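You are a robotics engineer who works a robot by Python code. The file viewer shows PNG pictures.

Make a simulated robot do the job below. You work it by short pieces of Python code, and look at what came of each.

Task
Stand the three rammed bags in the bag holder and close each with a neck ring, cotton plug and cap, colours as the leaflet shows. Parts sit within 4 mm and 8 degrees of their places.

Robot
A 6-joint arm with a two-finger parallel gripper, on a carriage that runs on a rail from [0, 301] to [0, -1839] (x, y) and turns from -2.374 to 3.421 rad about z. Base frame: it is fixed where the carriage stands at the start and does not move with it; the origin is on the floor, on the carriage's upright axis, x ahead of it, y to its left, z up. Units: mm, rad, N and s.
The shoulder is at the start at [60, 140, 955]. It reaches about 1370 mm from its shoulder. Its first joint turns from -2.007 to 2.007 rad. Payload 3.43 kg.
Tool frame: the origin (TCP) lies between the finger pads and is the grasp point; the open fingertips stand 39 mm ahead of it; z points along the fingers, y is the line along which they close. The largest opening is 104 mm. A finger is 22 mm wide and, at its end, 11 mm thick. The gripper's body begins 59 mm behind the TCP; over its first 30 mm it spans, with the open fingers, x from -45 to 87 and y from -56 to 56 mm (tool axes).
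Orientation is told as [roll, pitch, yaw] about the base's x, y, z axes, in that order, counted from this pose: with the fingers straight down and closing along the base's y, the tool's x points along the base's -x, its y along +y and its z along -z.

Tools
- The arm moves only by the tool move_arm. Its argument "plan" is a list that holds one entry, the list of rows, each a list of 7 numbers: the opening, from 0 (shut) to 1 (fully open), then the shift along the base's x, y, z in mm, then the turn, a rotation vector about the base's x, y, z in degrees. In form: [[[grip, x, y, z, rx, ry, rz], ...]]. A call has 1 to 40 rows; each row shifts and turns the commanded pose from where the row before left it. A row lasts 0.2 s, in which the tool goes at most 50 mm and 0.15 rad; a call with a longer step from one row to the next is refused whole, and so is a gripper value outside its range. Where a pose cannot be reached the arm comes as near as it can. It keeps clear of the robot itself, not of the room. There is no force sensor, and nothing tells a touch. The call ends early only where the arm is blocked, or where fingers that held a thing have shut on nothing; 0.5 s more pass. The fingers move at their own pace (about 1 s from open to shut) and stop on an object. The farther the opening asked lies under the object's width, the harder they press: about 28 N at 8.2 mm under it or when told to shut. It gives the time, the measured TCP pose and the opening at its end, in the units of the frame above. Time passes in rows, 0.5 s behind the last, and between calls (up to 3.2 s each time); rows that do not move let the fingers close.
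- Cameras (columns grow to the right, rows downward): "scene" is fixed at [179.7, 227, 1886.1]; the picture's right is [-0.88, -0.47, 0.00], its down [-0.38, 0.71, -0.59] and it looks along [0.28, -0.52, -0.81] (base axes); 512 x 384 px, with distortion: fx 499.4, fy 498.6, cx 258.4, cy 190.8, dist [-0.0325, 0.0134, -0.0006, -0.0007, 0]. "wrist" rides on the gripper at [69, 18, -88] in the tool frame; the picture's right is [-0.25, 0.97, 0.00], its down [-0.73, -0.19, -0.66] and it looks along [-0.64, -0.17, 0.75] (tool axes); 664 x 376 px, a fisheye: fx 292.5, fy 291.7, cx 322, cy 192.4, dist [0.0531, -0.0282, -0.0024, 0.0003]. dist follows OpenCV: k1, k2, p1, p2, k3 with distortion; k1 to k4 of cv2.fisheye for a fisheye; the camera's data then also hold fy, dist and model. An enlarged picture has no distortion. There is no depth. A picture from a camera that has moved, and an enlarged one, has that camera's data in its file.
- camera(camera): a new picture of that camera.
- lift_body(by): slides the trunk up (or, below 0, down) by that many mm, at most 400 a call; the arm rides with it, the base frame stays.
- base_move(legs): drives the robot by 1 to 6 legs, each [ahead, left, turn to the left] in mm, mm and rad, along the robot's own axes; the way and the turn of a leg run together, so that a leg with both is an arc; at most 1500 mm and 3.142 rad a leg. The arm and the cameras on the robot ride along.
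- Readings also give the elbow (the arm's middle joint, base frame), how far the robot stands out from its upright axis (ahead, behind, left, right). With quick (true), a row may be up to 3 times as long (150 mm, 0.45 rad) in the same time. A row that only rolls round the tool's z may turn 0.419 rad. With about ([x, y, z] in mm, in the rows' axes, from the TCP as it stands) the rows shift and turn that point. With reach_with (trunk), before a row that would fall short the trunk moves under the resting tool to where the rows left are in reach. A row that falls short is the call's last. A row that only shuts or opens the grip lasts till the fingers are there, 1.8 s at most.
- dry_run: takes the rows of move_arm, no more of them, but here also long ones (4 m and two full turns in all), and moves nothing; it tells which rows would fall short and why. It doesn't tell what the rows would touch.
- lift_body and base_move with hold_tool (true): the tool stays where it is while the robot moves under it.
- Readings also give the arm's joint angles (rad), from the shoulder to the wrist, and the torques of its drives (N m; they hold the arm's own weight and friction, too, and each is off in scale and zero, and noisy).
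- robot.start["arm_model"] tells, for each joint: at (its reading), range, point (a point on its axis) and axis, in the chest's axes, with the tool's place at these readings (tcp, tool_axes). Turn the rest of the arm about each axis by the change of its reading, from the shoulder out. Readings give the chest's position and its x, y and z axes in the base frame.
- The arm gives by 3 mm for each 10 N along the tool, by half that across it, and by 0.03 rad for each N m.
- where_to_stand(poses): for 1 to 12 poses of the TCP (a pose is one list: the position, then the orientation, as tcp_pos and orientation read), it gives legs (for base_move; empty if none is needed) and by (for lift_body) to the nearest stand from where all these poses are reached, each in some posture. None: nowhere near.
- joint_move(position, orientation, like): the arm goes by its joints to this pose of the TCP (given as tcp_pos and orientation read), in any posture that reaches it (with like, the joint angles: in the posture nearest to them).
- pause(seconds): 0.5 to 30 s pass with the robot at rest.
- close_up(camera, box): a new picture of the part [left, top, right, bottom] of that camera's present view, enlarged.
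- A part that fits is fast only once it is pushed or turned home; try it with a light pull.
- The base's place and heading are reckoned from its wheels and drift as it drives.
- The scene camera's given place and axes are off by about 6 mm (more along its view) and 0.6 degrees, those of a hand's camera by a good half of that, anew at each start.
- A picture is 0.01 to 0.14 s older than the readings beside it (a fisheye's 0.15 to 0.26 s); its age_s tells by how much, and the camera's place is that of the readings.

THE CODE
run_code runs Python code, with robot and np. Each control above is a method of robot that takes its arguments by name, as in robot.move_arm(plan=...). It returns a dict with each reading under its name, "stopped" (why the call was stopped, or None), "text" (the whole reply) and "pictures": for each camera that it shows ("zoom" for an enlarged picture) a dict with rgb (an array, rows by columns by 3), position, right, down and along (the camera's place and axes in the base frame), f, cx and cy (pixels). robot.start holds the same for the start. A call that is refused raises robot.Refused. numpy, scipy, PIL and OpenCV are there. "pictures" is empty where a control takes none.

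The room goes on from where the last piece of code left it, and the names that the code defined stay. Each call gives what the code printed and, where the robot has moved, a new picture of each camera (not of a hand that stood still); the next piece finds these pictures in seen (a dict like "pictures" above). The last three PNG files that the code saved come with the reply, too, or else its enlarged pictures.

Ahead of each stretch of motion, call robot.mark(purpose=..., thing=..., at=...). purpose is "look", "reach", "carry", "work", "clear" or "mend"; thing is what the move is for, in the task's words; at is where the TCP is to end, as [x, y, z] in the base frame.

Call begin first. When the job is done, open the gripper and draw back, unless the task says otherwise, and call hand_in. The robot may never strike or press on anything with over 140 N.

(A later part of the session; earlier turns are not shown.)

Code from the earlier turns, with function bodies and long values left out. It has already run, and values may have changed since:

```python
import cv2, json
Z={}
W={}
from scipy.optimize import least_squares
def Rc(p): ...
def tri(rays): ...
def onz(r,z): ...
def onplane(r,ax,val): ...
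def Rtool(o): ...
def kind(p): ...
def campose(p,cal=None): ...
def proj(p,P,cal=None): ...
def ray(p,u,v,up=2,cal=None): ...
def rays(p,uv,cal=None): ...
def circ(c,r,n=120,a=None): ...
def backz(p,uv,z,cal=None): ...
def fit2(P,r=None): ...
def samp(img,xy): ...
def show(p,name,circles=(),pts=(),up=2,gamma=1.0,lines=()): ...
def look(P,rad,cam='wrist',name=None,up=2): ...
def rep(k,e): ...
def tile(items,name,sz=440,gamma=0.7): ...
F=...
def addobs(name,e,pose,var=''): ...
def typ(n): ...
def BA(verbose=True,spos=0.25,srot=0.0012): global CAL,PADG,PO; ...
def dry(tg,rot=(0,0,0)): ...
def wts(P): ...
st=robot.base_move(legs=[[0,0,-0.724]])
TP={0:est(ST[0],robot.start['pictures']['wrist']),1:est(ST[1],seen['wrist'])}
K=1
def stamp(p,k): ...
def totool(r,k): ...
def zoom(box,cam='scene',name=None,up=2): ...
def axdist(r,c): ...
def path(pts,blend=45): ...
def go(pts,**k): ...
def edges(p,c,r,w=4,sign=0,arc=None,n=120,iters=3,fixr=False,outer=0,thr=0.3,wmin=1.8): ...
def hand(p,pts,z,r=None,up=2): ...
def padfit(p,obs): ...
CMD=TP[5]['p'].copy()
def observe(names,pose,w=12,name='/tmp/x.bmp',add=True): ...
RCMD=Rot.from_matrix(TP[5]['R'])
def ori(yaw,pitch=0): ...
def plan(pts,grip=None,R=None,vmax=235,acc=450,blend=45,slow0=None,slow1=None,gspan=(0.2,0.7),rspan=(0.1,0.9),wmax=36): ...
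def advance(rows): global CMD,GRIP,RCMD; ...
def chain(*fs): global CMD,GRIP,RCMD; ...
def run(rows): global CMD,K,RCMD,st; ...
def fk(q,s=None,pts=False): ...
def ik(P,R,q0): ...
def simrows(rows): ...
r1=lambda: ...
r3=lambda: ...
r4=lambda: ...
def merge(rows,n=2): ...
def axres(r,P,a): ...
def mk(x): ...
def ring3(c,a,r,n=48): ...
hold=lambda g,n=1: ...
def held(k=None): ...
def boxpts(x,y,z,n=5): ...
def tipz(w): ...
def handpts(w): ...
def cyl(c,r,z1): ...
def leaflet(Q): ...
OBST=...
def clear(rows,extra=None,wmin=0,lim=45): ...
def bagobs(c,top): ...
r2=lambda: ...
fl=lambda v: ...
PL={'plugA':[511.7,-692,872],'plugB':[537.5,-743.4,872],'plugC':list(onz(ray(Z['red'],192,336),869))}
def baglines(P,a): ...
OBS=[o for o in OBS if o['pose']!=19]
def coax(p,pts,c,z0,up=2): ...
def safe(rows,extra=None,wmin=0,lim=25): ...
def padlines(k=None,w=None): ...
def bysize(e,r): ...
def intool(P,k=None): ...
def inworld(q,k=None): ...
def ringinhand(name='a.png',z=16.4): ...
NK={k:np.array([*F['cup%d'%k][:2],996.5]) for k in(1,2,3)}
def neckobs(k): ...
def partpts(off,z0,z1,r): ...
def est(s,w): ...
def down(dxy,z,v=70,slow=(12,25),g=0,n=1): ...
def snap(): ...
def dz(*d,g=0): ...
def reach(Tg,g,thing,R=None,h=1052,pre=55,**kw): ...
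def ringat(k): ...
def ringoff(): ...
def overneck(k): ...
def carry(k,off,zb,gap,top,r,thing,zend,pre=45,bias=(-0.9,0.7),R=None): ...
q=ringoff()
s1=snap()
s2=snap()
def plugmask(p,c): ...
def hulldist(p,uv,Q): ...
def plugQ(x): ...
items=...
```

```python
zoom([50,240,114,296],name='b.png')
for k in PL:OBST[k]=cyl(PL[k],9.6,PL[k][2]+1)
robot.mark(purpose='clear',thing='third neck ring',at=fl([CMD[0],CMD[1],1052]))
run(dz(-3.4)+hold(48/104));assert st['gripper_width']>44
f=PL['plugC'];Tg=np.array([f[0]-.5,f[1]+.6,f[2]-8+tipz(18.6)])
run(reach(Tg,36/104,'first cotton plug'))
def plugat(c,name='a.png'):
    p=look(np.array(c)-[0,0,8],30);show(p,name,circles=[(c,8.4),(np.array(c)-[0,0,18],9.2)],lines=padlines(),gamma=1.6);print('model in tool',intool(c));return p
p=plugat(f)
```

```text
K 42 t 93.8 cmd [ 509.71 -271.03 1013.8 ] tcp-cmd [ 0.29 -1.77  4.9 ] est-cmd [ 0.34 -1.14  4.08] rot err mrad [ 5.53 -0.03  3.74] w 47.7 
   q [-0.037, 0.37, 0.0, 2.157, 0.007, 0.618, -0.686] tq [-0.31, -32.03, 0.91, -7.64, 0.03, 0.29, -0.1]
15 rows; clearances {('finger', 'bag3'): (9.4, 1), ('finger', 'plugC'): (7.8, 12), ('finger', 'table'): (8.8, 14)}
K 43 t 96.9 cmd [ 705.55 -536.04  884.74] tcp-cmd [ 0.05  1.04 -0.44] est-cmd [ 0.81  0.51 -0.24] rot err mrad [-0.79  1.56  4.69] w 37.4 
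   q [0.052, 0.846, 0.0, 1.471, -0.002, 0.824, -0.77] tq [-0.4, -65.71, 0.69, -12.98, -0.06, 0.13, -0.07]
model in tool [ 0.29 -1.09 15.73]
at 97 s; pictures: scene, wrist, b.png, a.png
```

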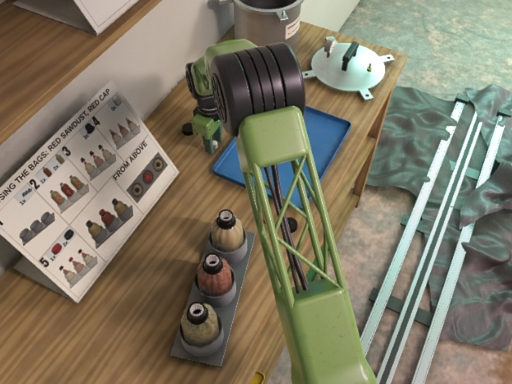

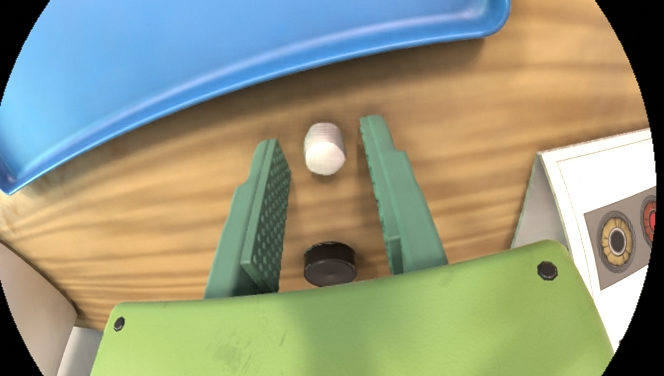

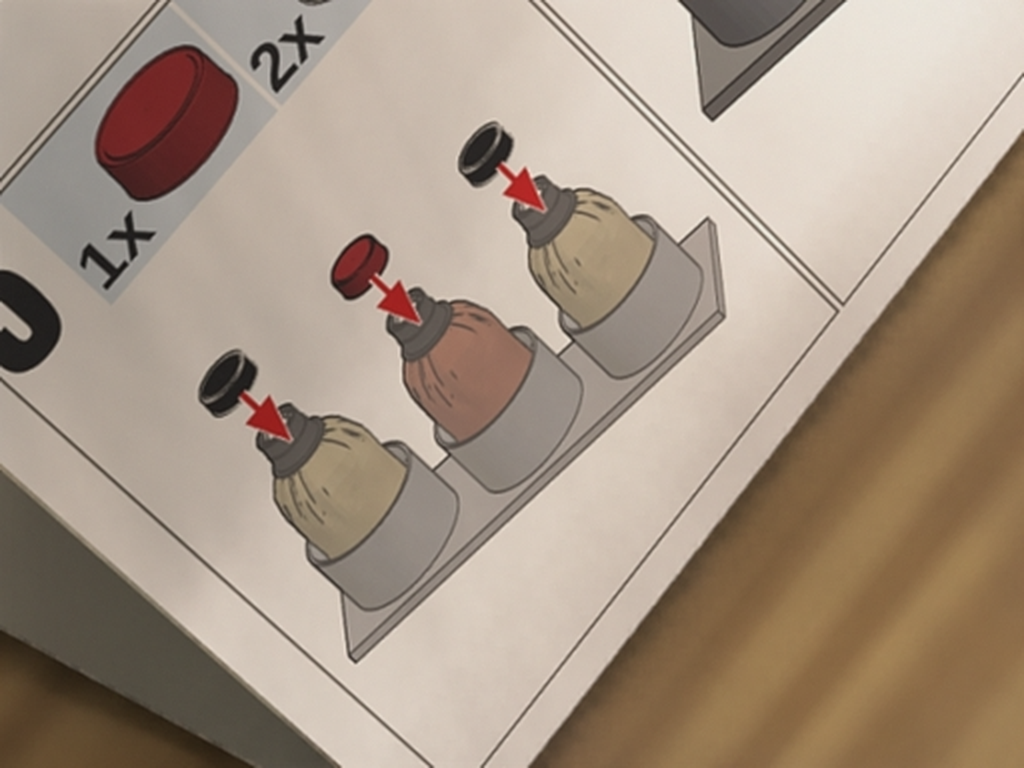

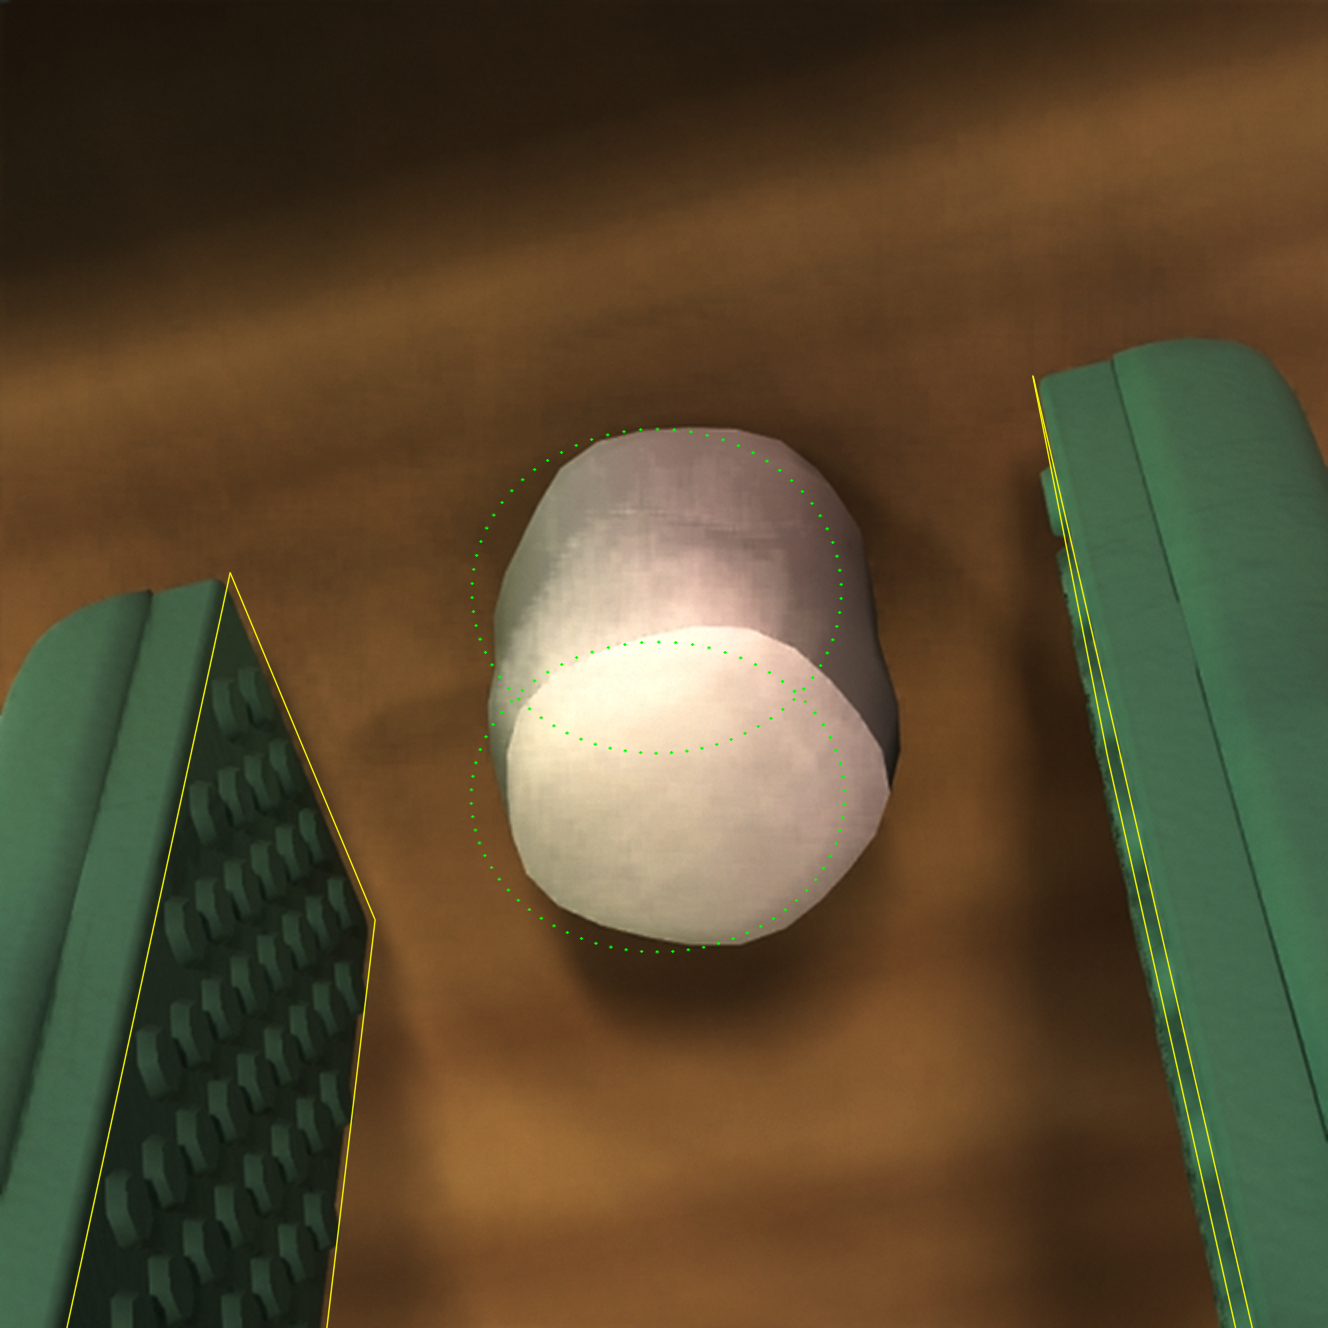

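```python
def scenerings(name='a.png'):
    items=[]
    for k in(1,2,3):
        c=np.array([*F['cup%d'%k][:2],997.6]);p=look(c-[0,0,25],55,'scene');e=edges(p,c,15.8,w=8,arc=[100,260],outer=1,wmin=4,fixr=True);e2=edges(p,c-[0,0,24.5],21.45,w=8,arc=[-80,80],sign=1,fixr=True)
        e3=edges(p,F['cup%d'%k][:3],44.5,w=6,arc=[-100,100],sign=-1,fixr=True)
        print(k,'top',e['c']-c,round(e['rms'],2),'flange',e2['c']-c,round(e2['rms'],2),'cup',e3['c'][:2]-c[:2]);items.append((p,[(c,15.8)],[e['uv'],e2['uv'],e3['uv']]))
    tile(items,name,sz=560,gamma=.8)
scenerings()
```

```text
1 top [0.28 0.03 0.  ] 0.08 flange [  0.51  -0.16 -24.5 ] 0.09 cup [-2.21  2.46]
2 top [-0.88  1.01  0.  ] 0.12 flange [ -0.66   0.71 -24.5 ] 0.1 cup [-1.38  1.86]
3 top [-0.21 -0.12  0.  ] 0.06 flange [ -0.06  -0.34 -24.5 ] 0.11 cup [-0.11  0.03]
at 97 s; pictures: a.png
```

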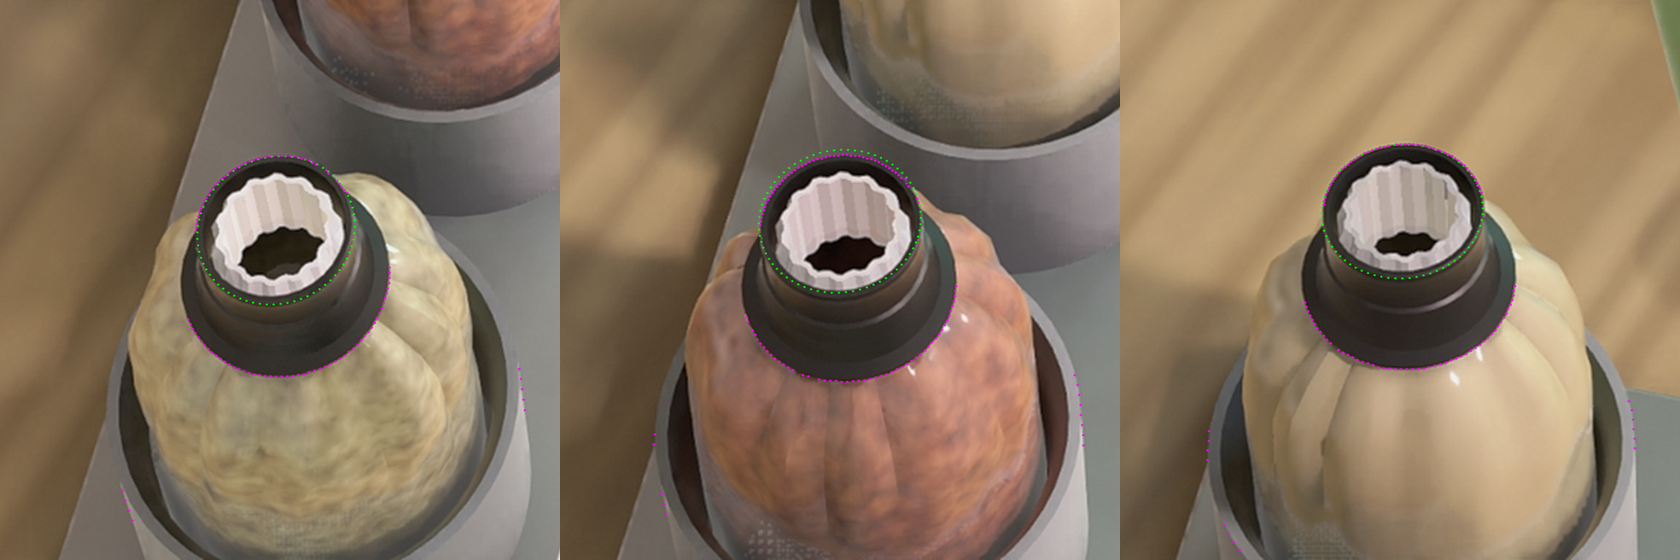

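```python
observe(['capK2'],K,w=16,name='c.png')
run(hold(0,2))
p=plugat(inworld([0.8,0,15.7]))
```

```text
capK2@43 [ 803.57 -555.8   862.1 ] r 18.23 rms 0.07 n 44
K 44 t 97.8 cmd [ 705.55 -536.04  884.74] tcp-cmd [ 0.05  1.04 -0.44] est-cmd [ 0.81  0.5  -0.24] rot err mrad [-1.08  1.54  4.69] w 17.4 
   q [0.052, 0.846, 0.0, 1.471, -0.002, 0.824, -0.77] tq [-0.22, -65.07, 0.9, -13.46, -0.03, 0.19, -0.17]
model in tool [ 0.8  0.  15.7]
at 98 s; pictures: scene, wrist, c.png, a.png
```

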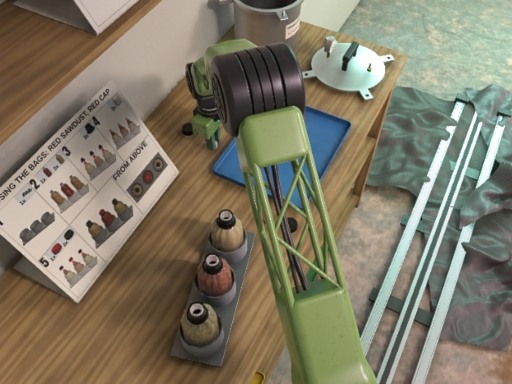

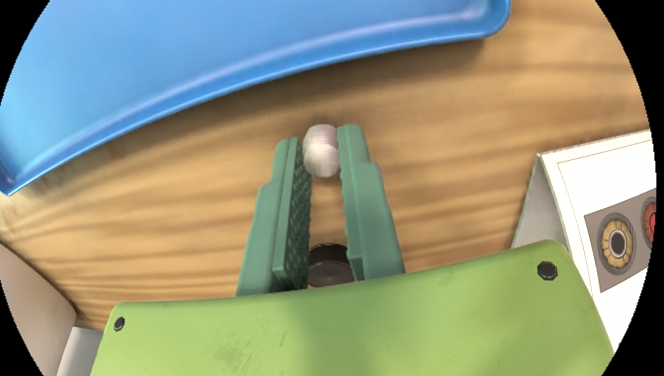

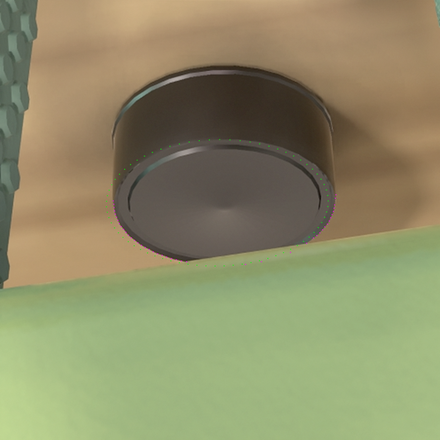

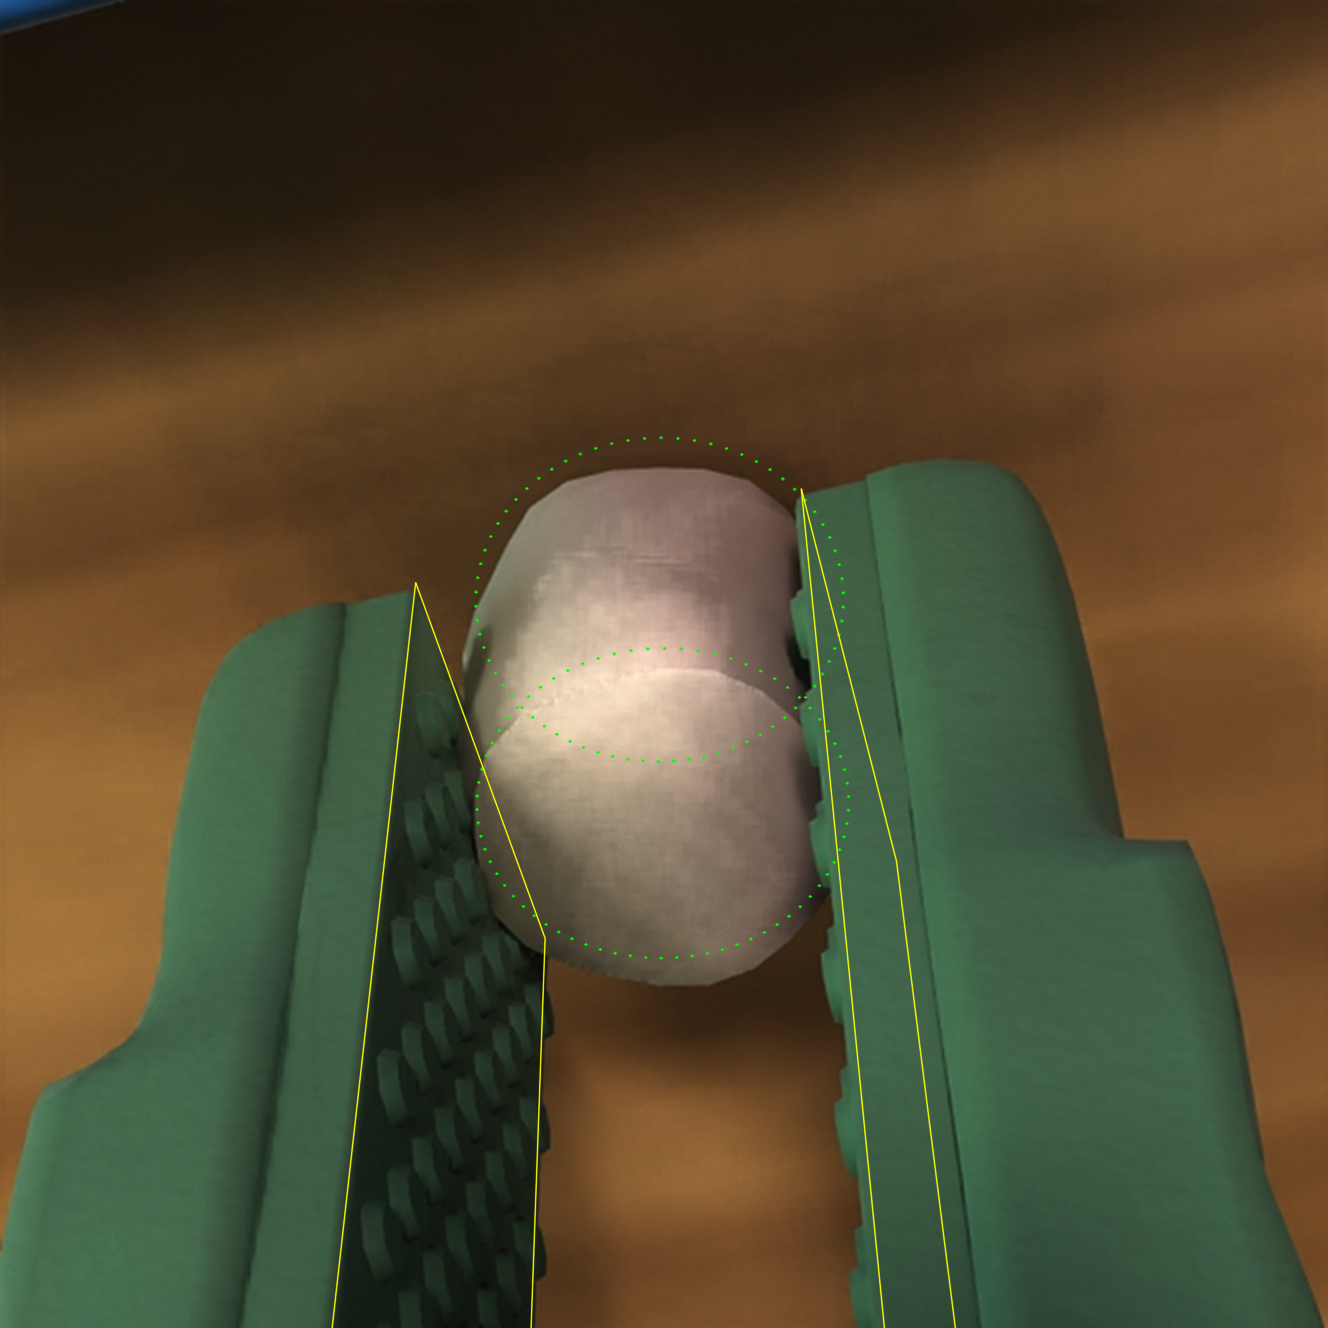

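```python
OBS=[o for o in OBS if not(o['name']=='capK2' and o['pose']==43)]
del OBST['plugC'];OBST['ring3']=cyl(NK[3],21.5,998.5)
NK[1][:2]=[452.2,-58.9];NK[2][:2]=[480.3,-164.3];NK[3][:2]=[509.8,-271.4]
qp=np.array([-0.35,-0.3,15.3])
run(carry(1,qp[:2],36.5,9,997.8,9.5,'first cotton plug',1023))
def overring(k,q,name='a.png'):
    c=np.array([*NK[k][:2],997.6]);p=look(c+[0,0,3],40)
    e=edges(p,c-[0,0,24.5],21.45,w=16,arc=[-100,100],sign=1,iters=5);rep('flange',e);b=bysize(e,21.43)
    print('flange by z',e['c'],'by size',b,'| part',inworld(q),'| tool z of flange',intool(e['c'])[2])
    cc=e['c']+[0,0,24.5];h=inworld(q)
    show(p,name,circles=[(cc,15.8),(cc-[0,0,1],10.5),(h,8.4),(h-[0,0,18],9.2)],pts=[e['uv']],gamma=1.0);return cc
cc=overring(1,qp)
Z['x']=look(NK[1]+[0,0,10],40,'scene');h=inworld(qp);show(Z['x'],'b.png',circles=[(cc,15.8),(h,8.4),(h-[0,0,18],9.2)])
```

```text
21 rows; clearances {('finger', 'table'): (14.0, 0), ('held', 'table'): (1.3, 0), ('held', 'bag1'): (7.8, 19), ('held', 'ring1'): (8.3, 19), ('finger', 'bag1'): (20.5, 19), ('finger', 'ring1'): (21.0, 19)}
K 45 t 102.3 cmd [ 450.95  -57.9  1043.3 ] tcp-cmd [1.05 0.3  0.7 ] est-cmd [ 2.05 -0.3  -0.14] rot err mrad [-0.68  1.59  4.6 ] w 17.4 
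   q [-0.344, 0.166, 0.0, 2.433, -0.002, 0.543, -0.374] tq [-0.51, -24.1, 0.57, -9.75, 0.01, 0.16, -0.06]
flange [453.15 -59.06 973.1 ] r 21.60 rms 0.07 n 67
flange by z [453.15 -59.06 973.1 ] by size [452.59 -58.91 974.37] | part [ 453.33  -58.5  1027.86] | tool z of flange 70.06270048981399
at 102 s; pictures: scene, wrist, a.png, b.png
```

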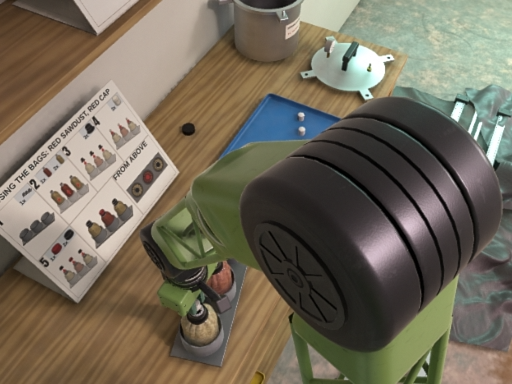

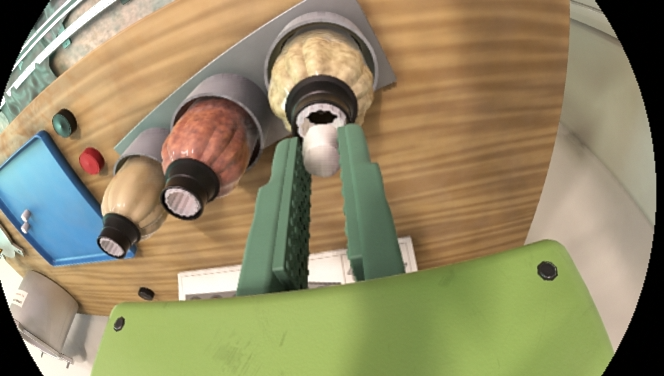

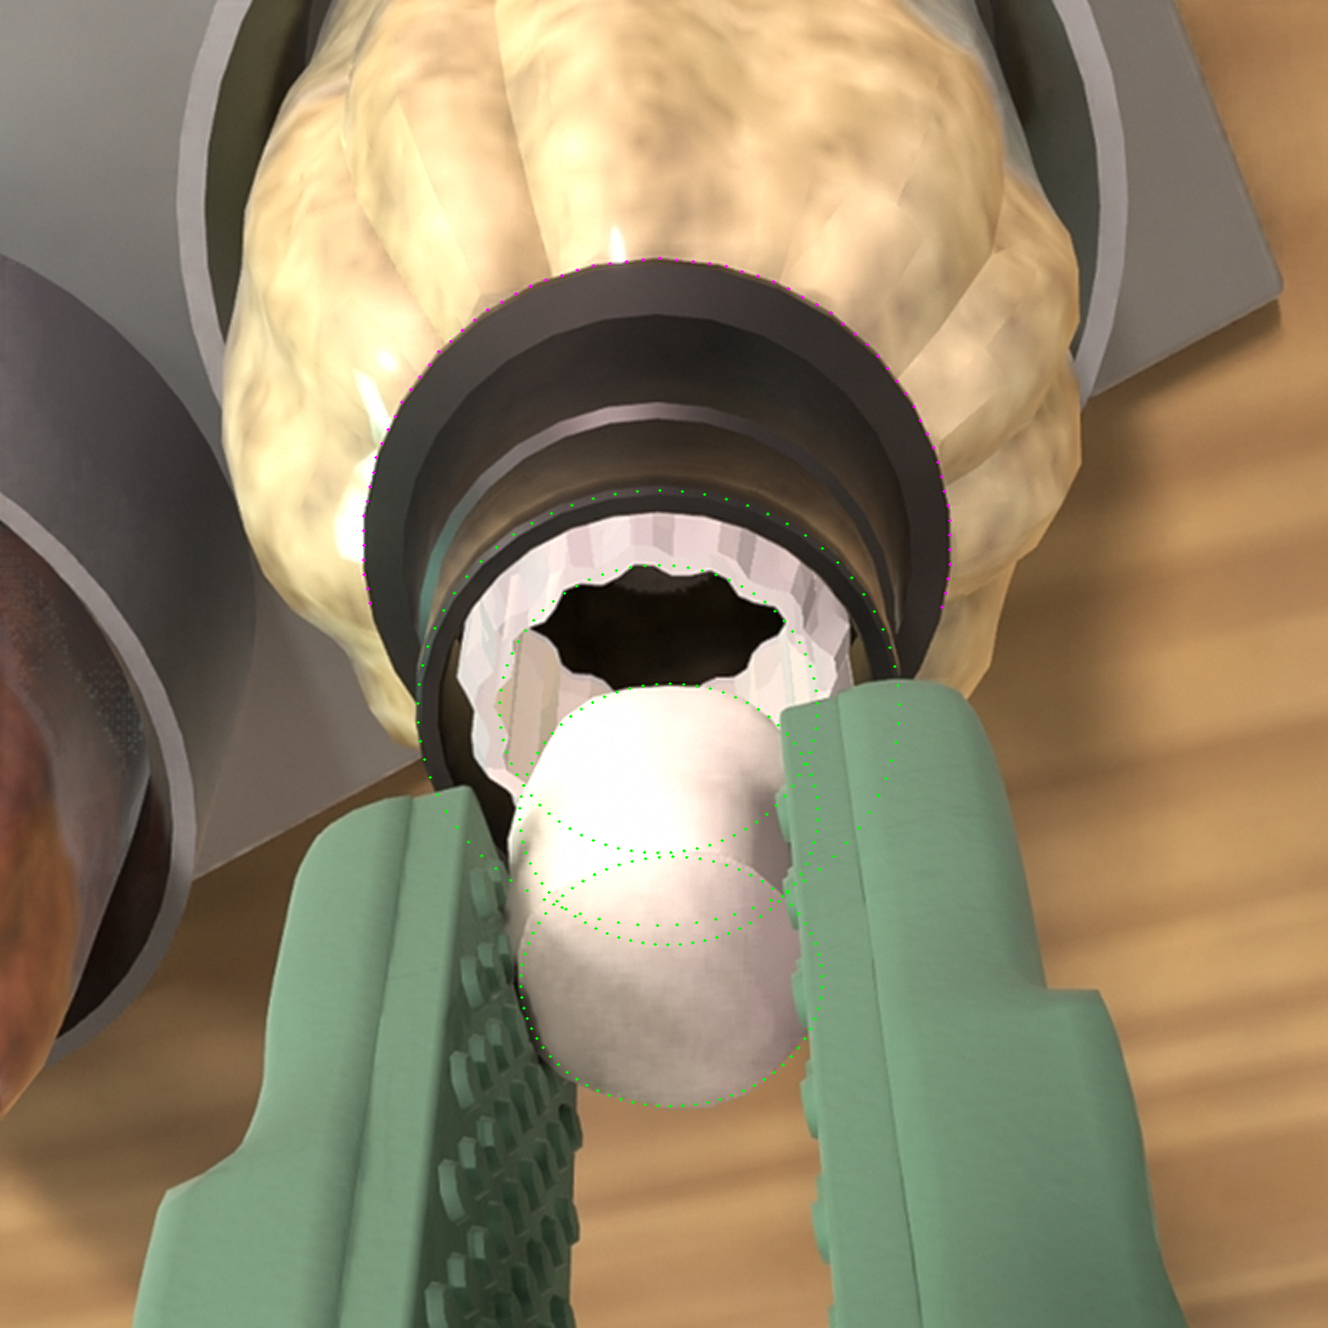

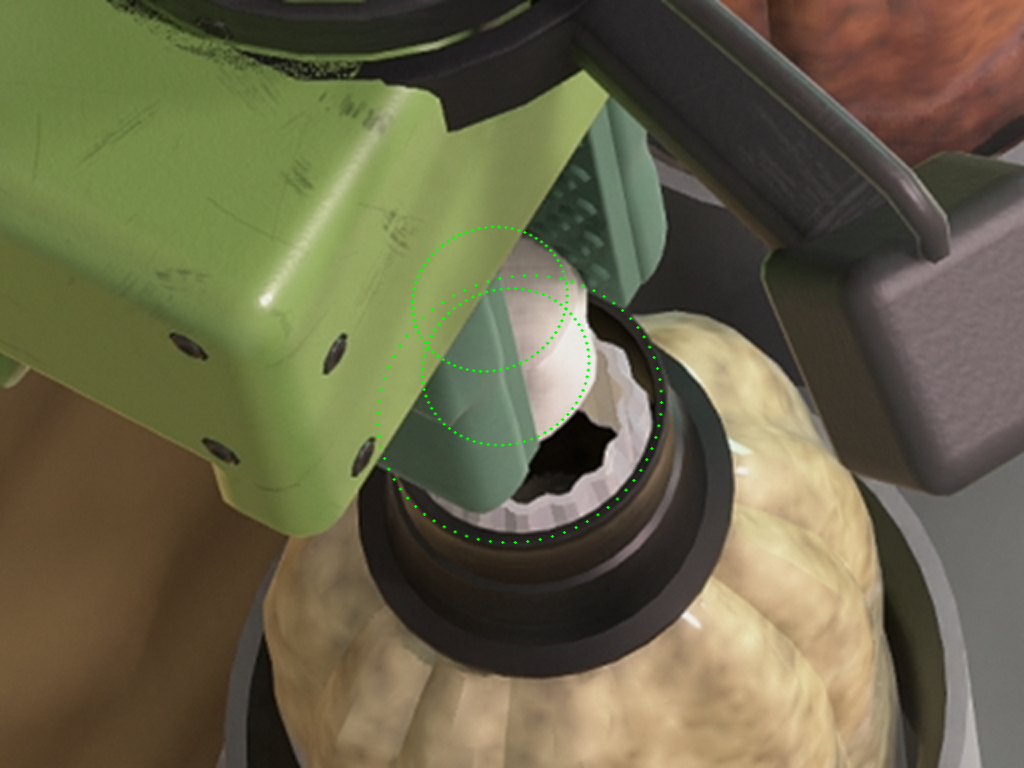

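```python
run(down([0.0,-0.3],1023.2,v=35,slow=(12,22)));s1=snap()
cc=overring(1,qp)
```

```text
K 46 t 103.7 cmd [ 450.95  -58.2  1023.2 ] tcp-cmd [1.65 0.7  0.9 ] est-cmd [1.26 0.01 0.47] rot err mrad [-0.99  1.15  4.33] w 17.4 
   q [-0.342, 0.195, 0.0, 2.457, -0.002, 0.489, -0.375] tq [-0.83, -24.31, 0.84, -9.34, 0.21, 0.17, -0.2]
flange [453.1  -58.54 973.1 ] r 21.64 rms 0.07 n 66
flange by z [453.1  -58.54 973.1 ] by size [452.42 -58.37 974.45] | part [ 452.54  -58.5  1008.37] | tool z of flange 50.56634566487136
at 104 s; pictures: scene, wrist, a.png
```

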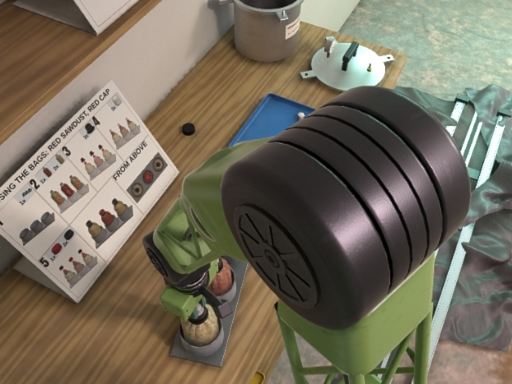

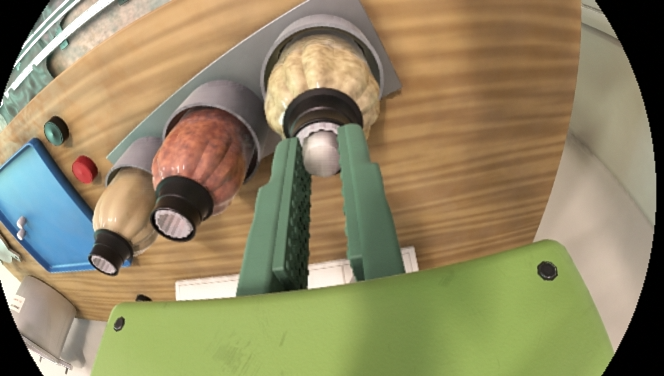

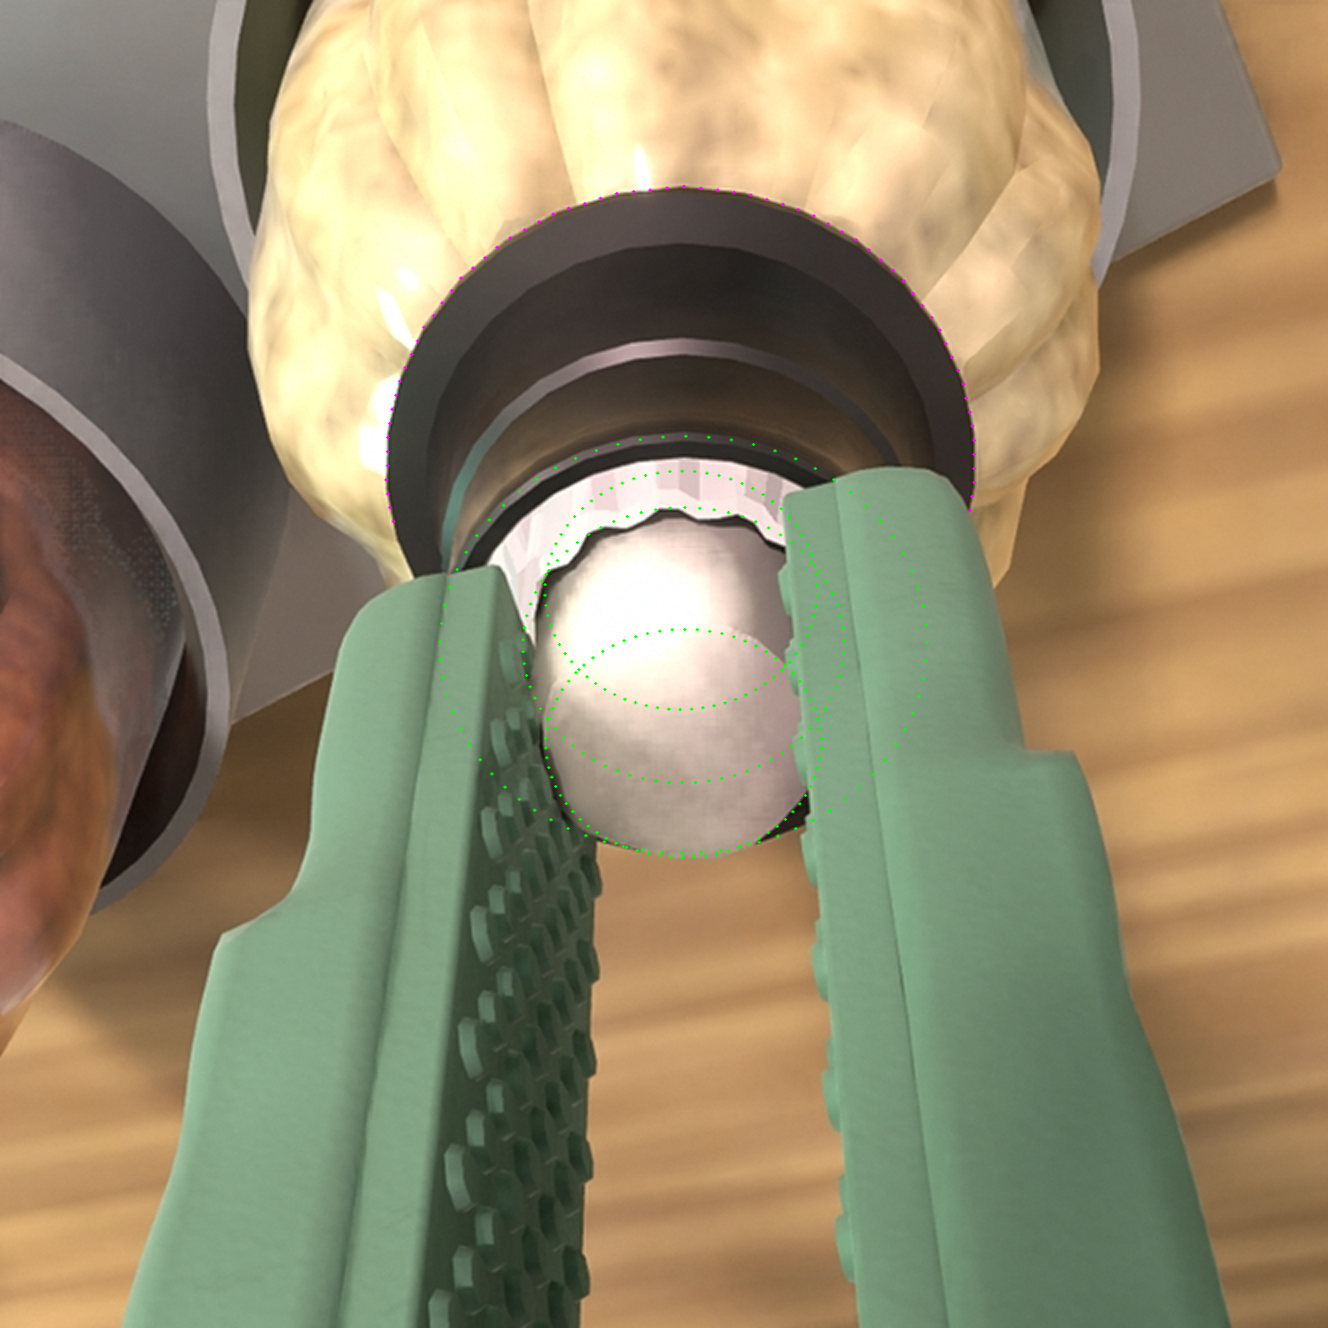

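```python
robot.mark(purpose='clear',thing='first cotton plug',at=fl([CMD[0],CMD[1],1040]))
run([[25/104,0,0,0.6,0,0,0]]+hold(25/104,2))
cc=overring(1,qp)
Z['x']=look(NK[1]+[0,0,0],40,'scene',name='b.png')
```

```text
K 47 t 104.7 cmd [ 450.95  -58.2  1023.8 ] tcp-cmd [ 1.65 -0.6   1.4 ] est-cmd [ 1.72 -0.69  0.99] rot err mrad [-1.11  1.03  4.27] w 24.5 
   q [-0.342, 0.194, 0.0, 2.456, -0.003, 0.492, -0.374] tq [-0.28, -23.62, 0.6, -8.3, 0.08, 0.1, -0.12]
flange [453.31 -59.23 973.1 ] r 21.57 rms 0.06 n 60
flange by z [453.31 -59.23 973.1 ] by size [452.84 -59.12 974.03] | part [ 453.01  -59.21 1009.49] | tool z of flange 51.69006117837939
at 105 s; pictures: scene, wrist, a.png, b.png
```

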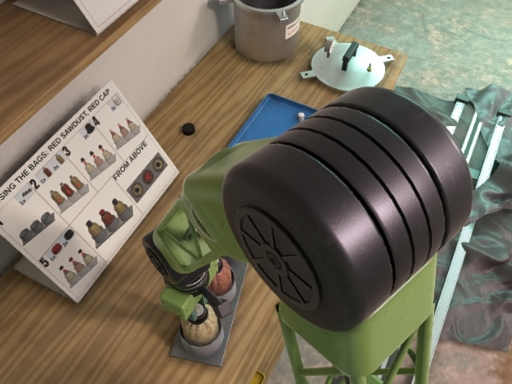

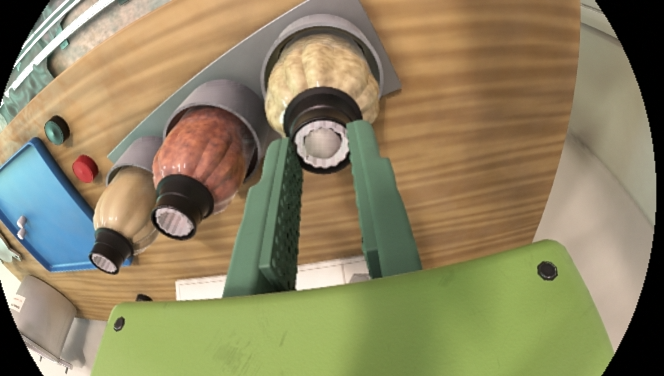

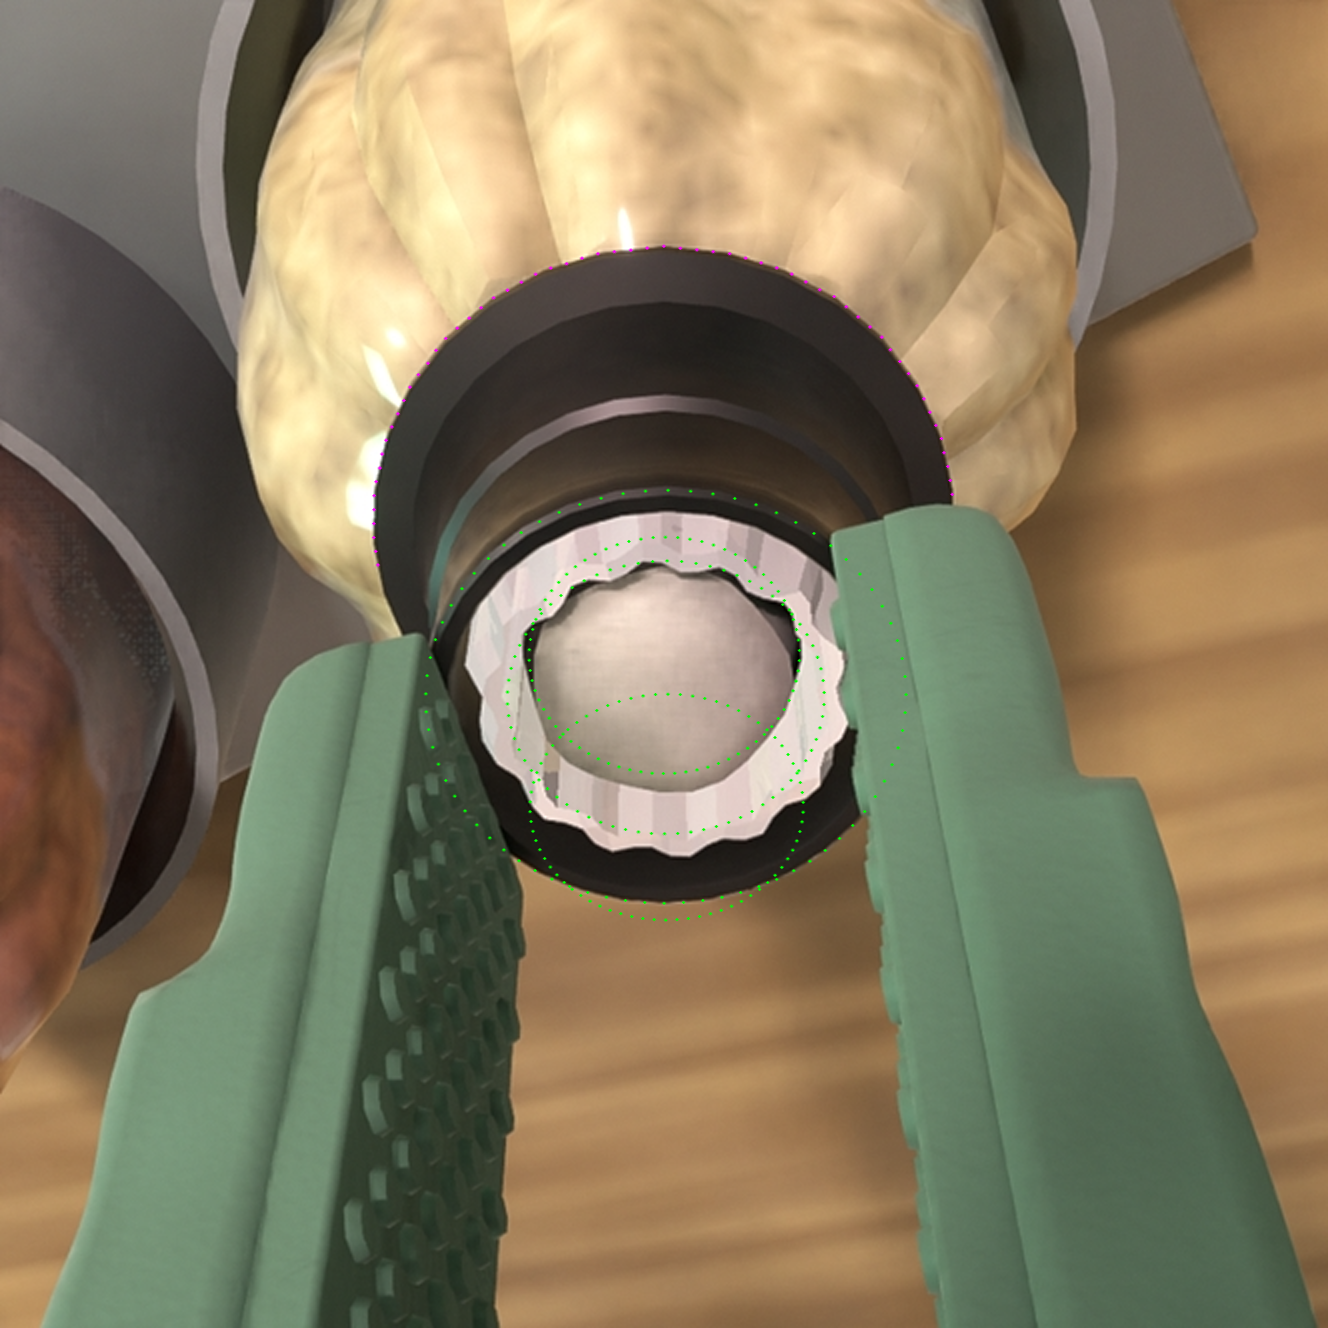

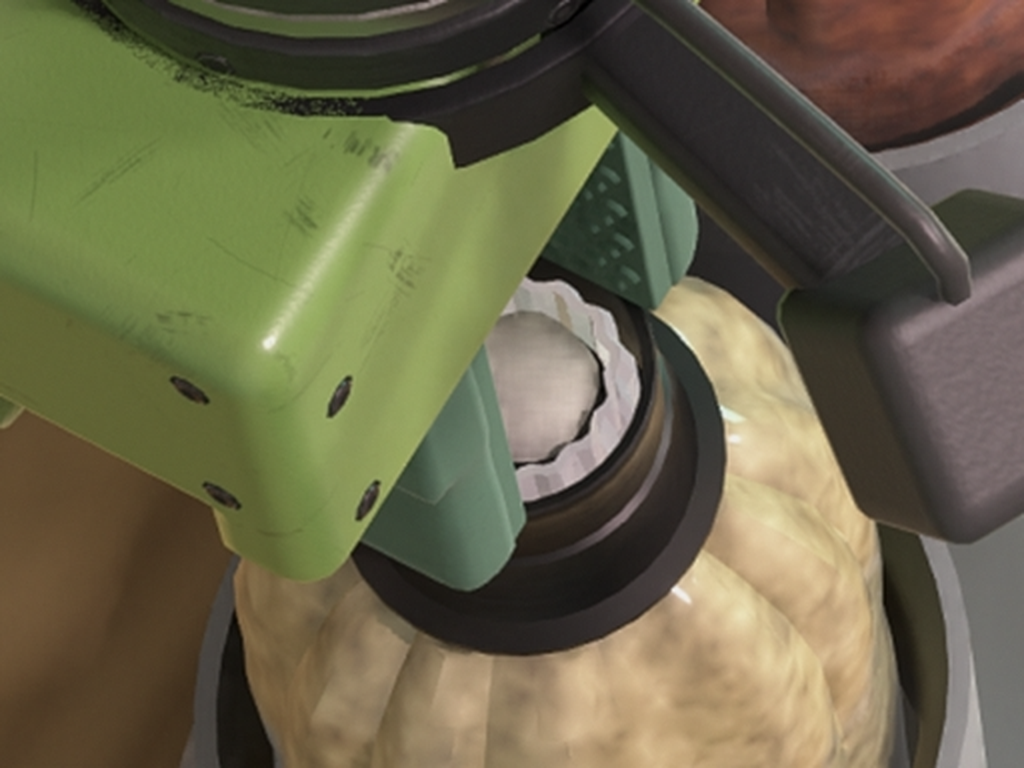

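```python
f=PL['plugA'];Tg=np.array([f[0]-.9,f[1]+1.2,f[2]-8+tipz(18.6)])
run(reach(Tg,36/104,'second cotton plug',h=1048));p=plugat(f)
```

```text
21 rows; clearances {('finger', 'bag1'): (2.5, 0), ('finger', 'ring1'): (3.0, 0), ('finger', 'ring3'): (23.6, 7), ('finger', 'plugA'): (7.2, 18), ('finger', 'plugB'): (18.4, 18), ('finger', 'table'): (12.9, 19)}
K 48 t 109.1 cmd [ 511.87 -691.67  888.9 ] tcp-cmd [ 1.73 -1.23 -1.6 ] est-cmd [ 1.82 -1.74 -1.58] rot err mrad [ 4.04 -0.24  3.09] w 34.2 
   q [0.325, 0.85, 0.0, 1.454, 0.003, 0.841, -1.044] tq [-0.48, -65.49, 0.91, -13.44, -0.05, 0.14, -0.05]
model in tool [ 0.92  0.49 14.39]
at 109 s; pictures: scene, wrist, a.png
```

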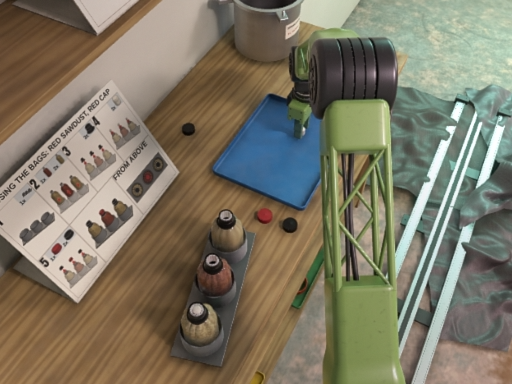

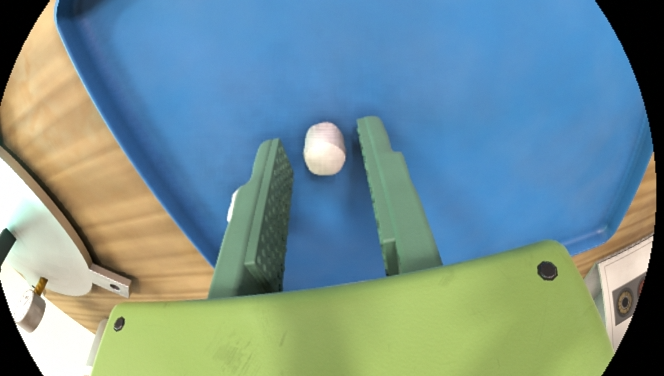

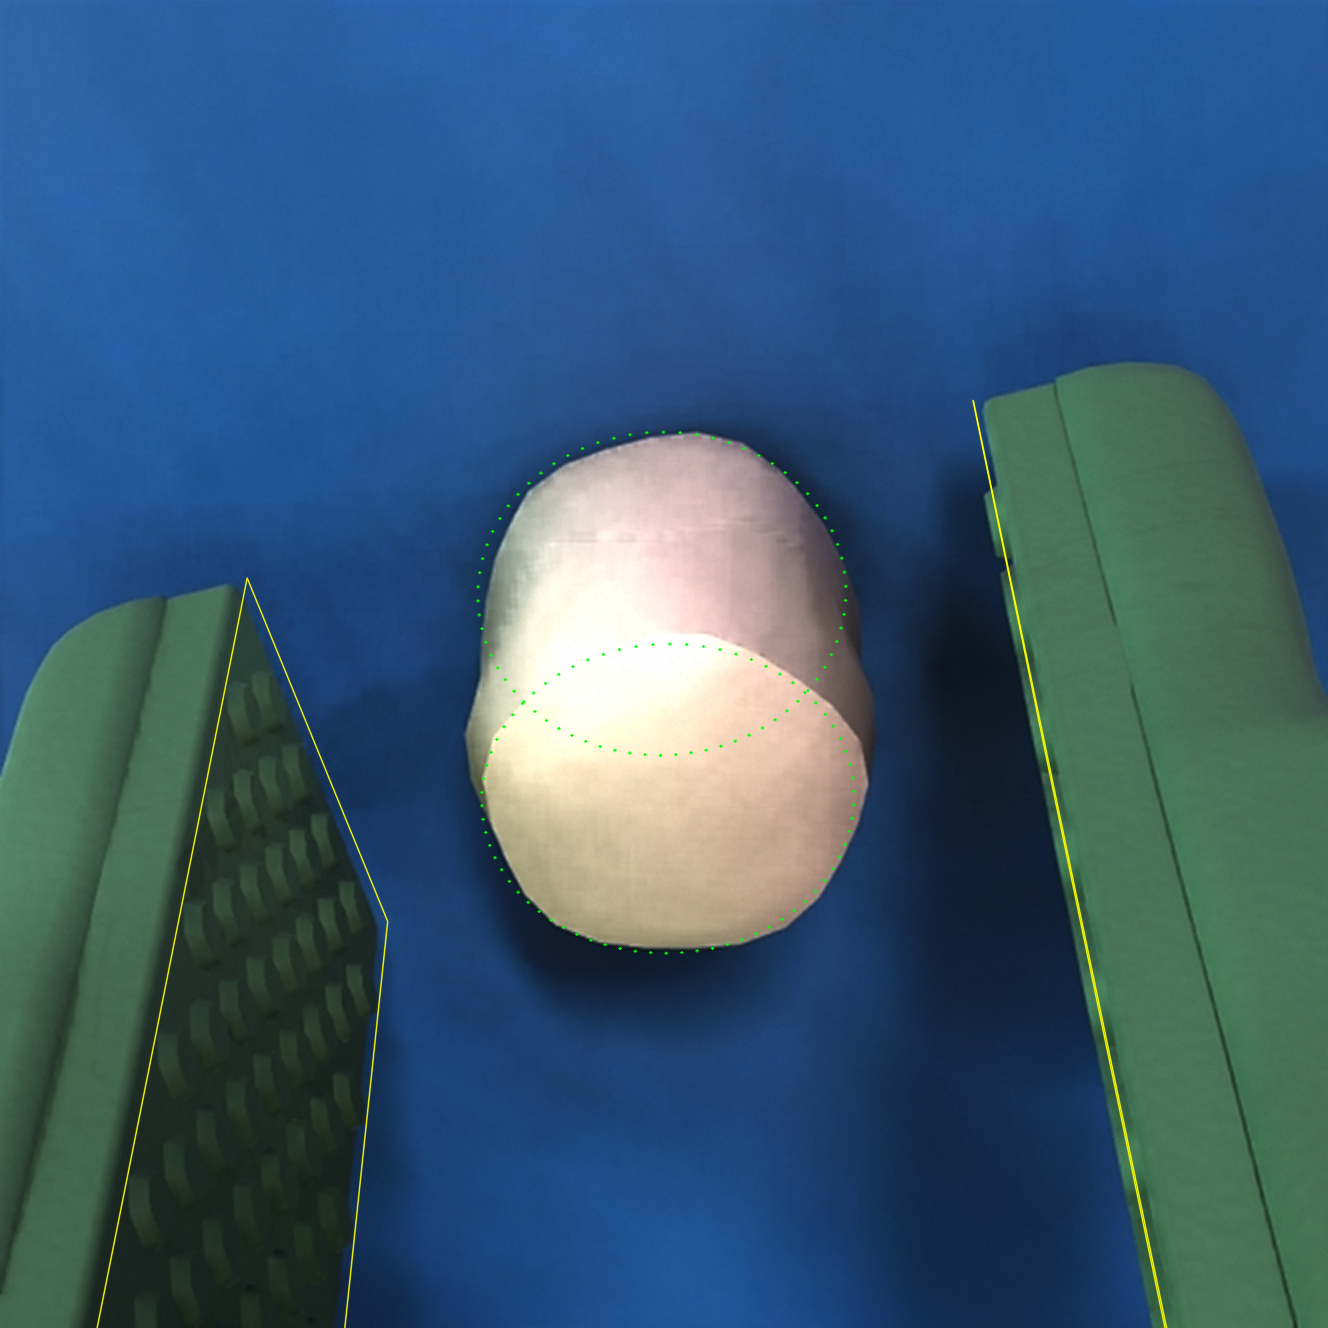

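```python
def plugoff(z,name='a.png'):
    c=inworld([0.3,-0.3,z]);p=look(c-[0,0,8],30)
    e=edges(p,c,8.4,w=25,arc=[130,230],iters=5,fixr=True,wmin=8);q=intool(e['c']);print('plug top in tool',q,e['rms'])
    q[1]=-0.3;c=inworld(q);show(p,name,circles=[(c,8.4),(c-[0,0,18],9.2)],pts=[e['uv']],gamma=1.4,up=1);return q
run(hold(0,2));qp=plugoff(14.5)
```

```text
K 49 t 110.1 cmd [ 511.87 -691.67  888.9 ] tcp-cmd [ 1.63 -1.23 -1.5 ] est-cmd [ 1.78 -1.74 -1.56] rot err mrad [ 4.   -0.25  3.1 ] w 17.8 
   q [0.325, 0.85, 0.0, 1.454, 0.003, 0.841, -1.044] tq [-0.3, -65.1, 0.71, -13.48, -0.03, 0.18, -0.09]
plug top in tool [ 0.31 -0.38 14.5 ] 0.19280520689356329
at 110 s; pictures: scene, wrist, a.png
```

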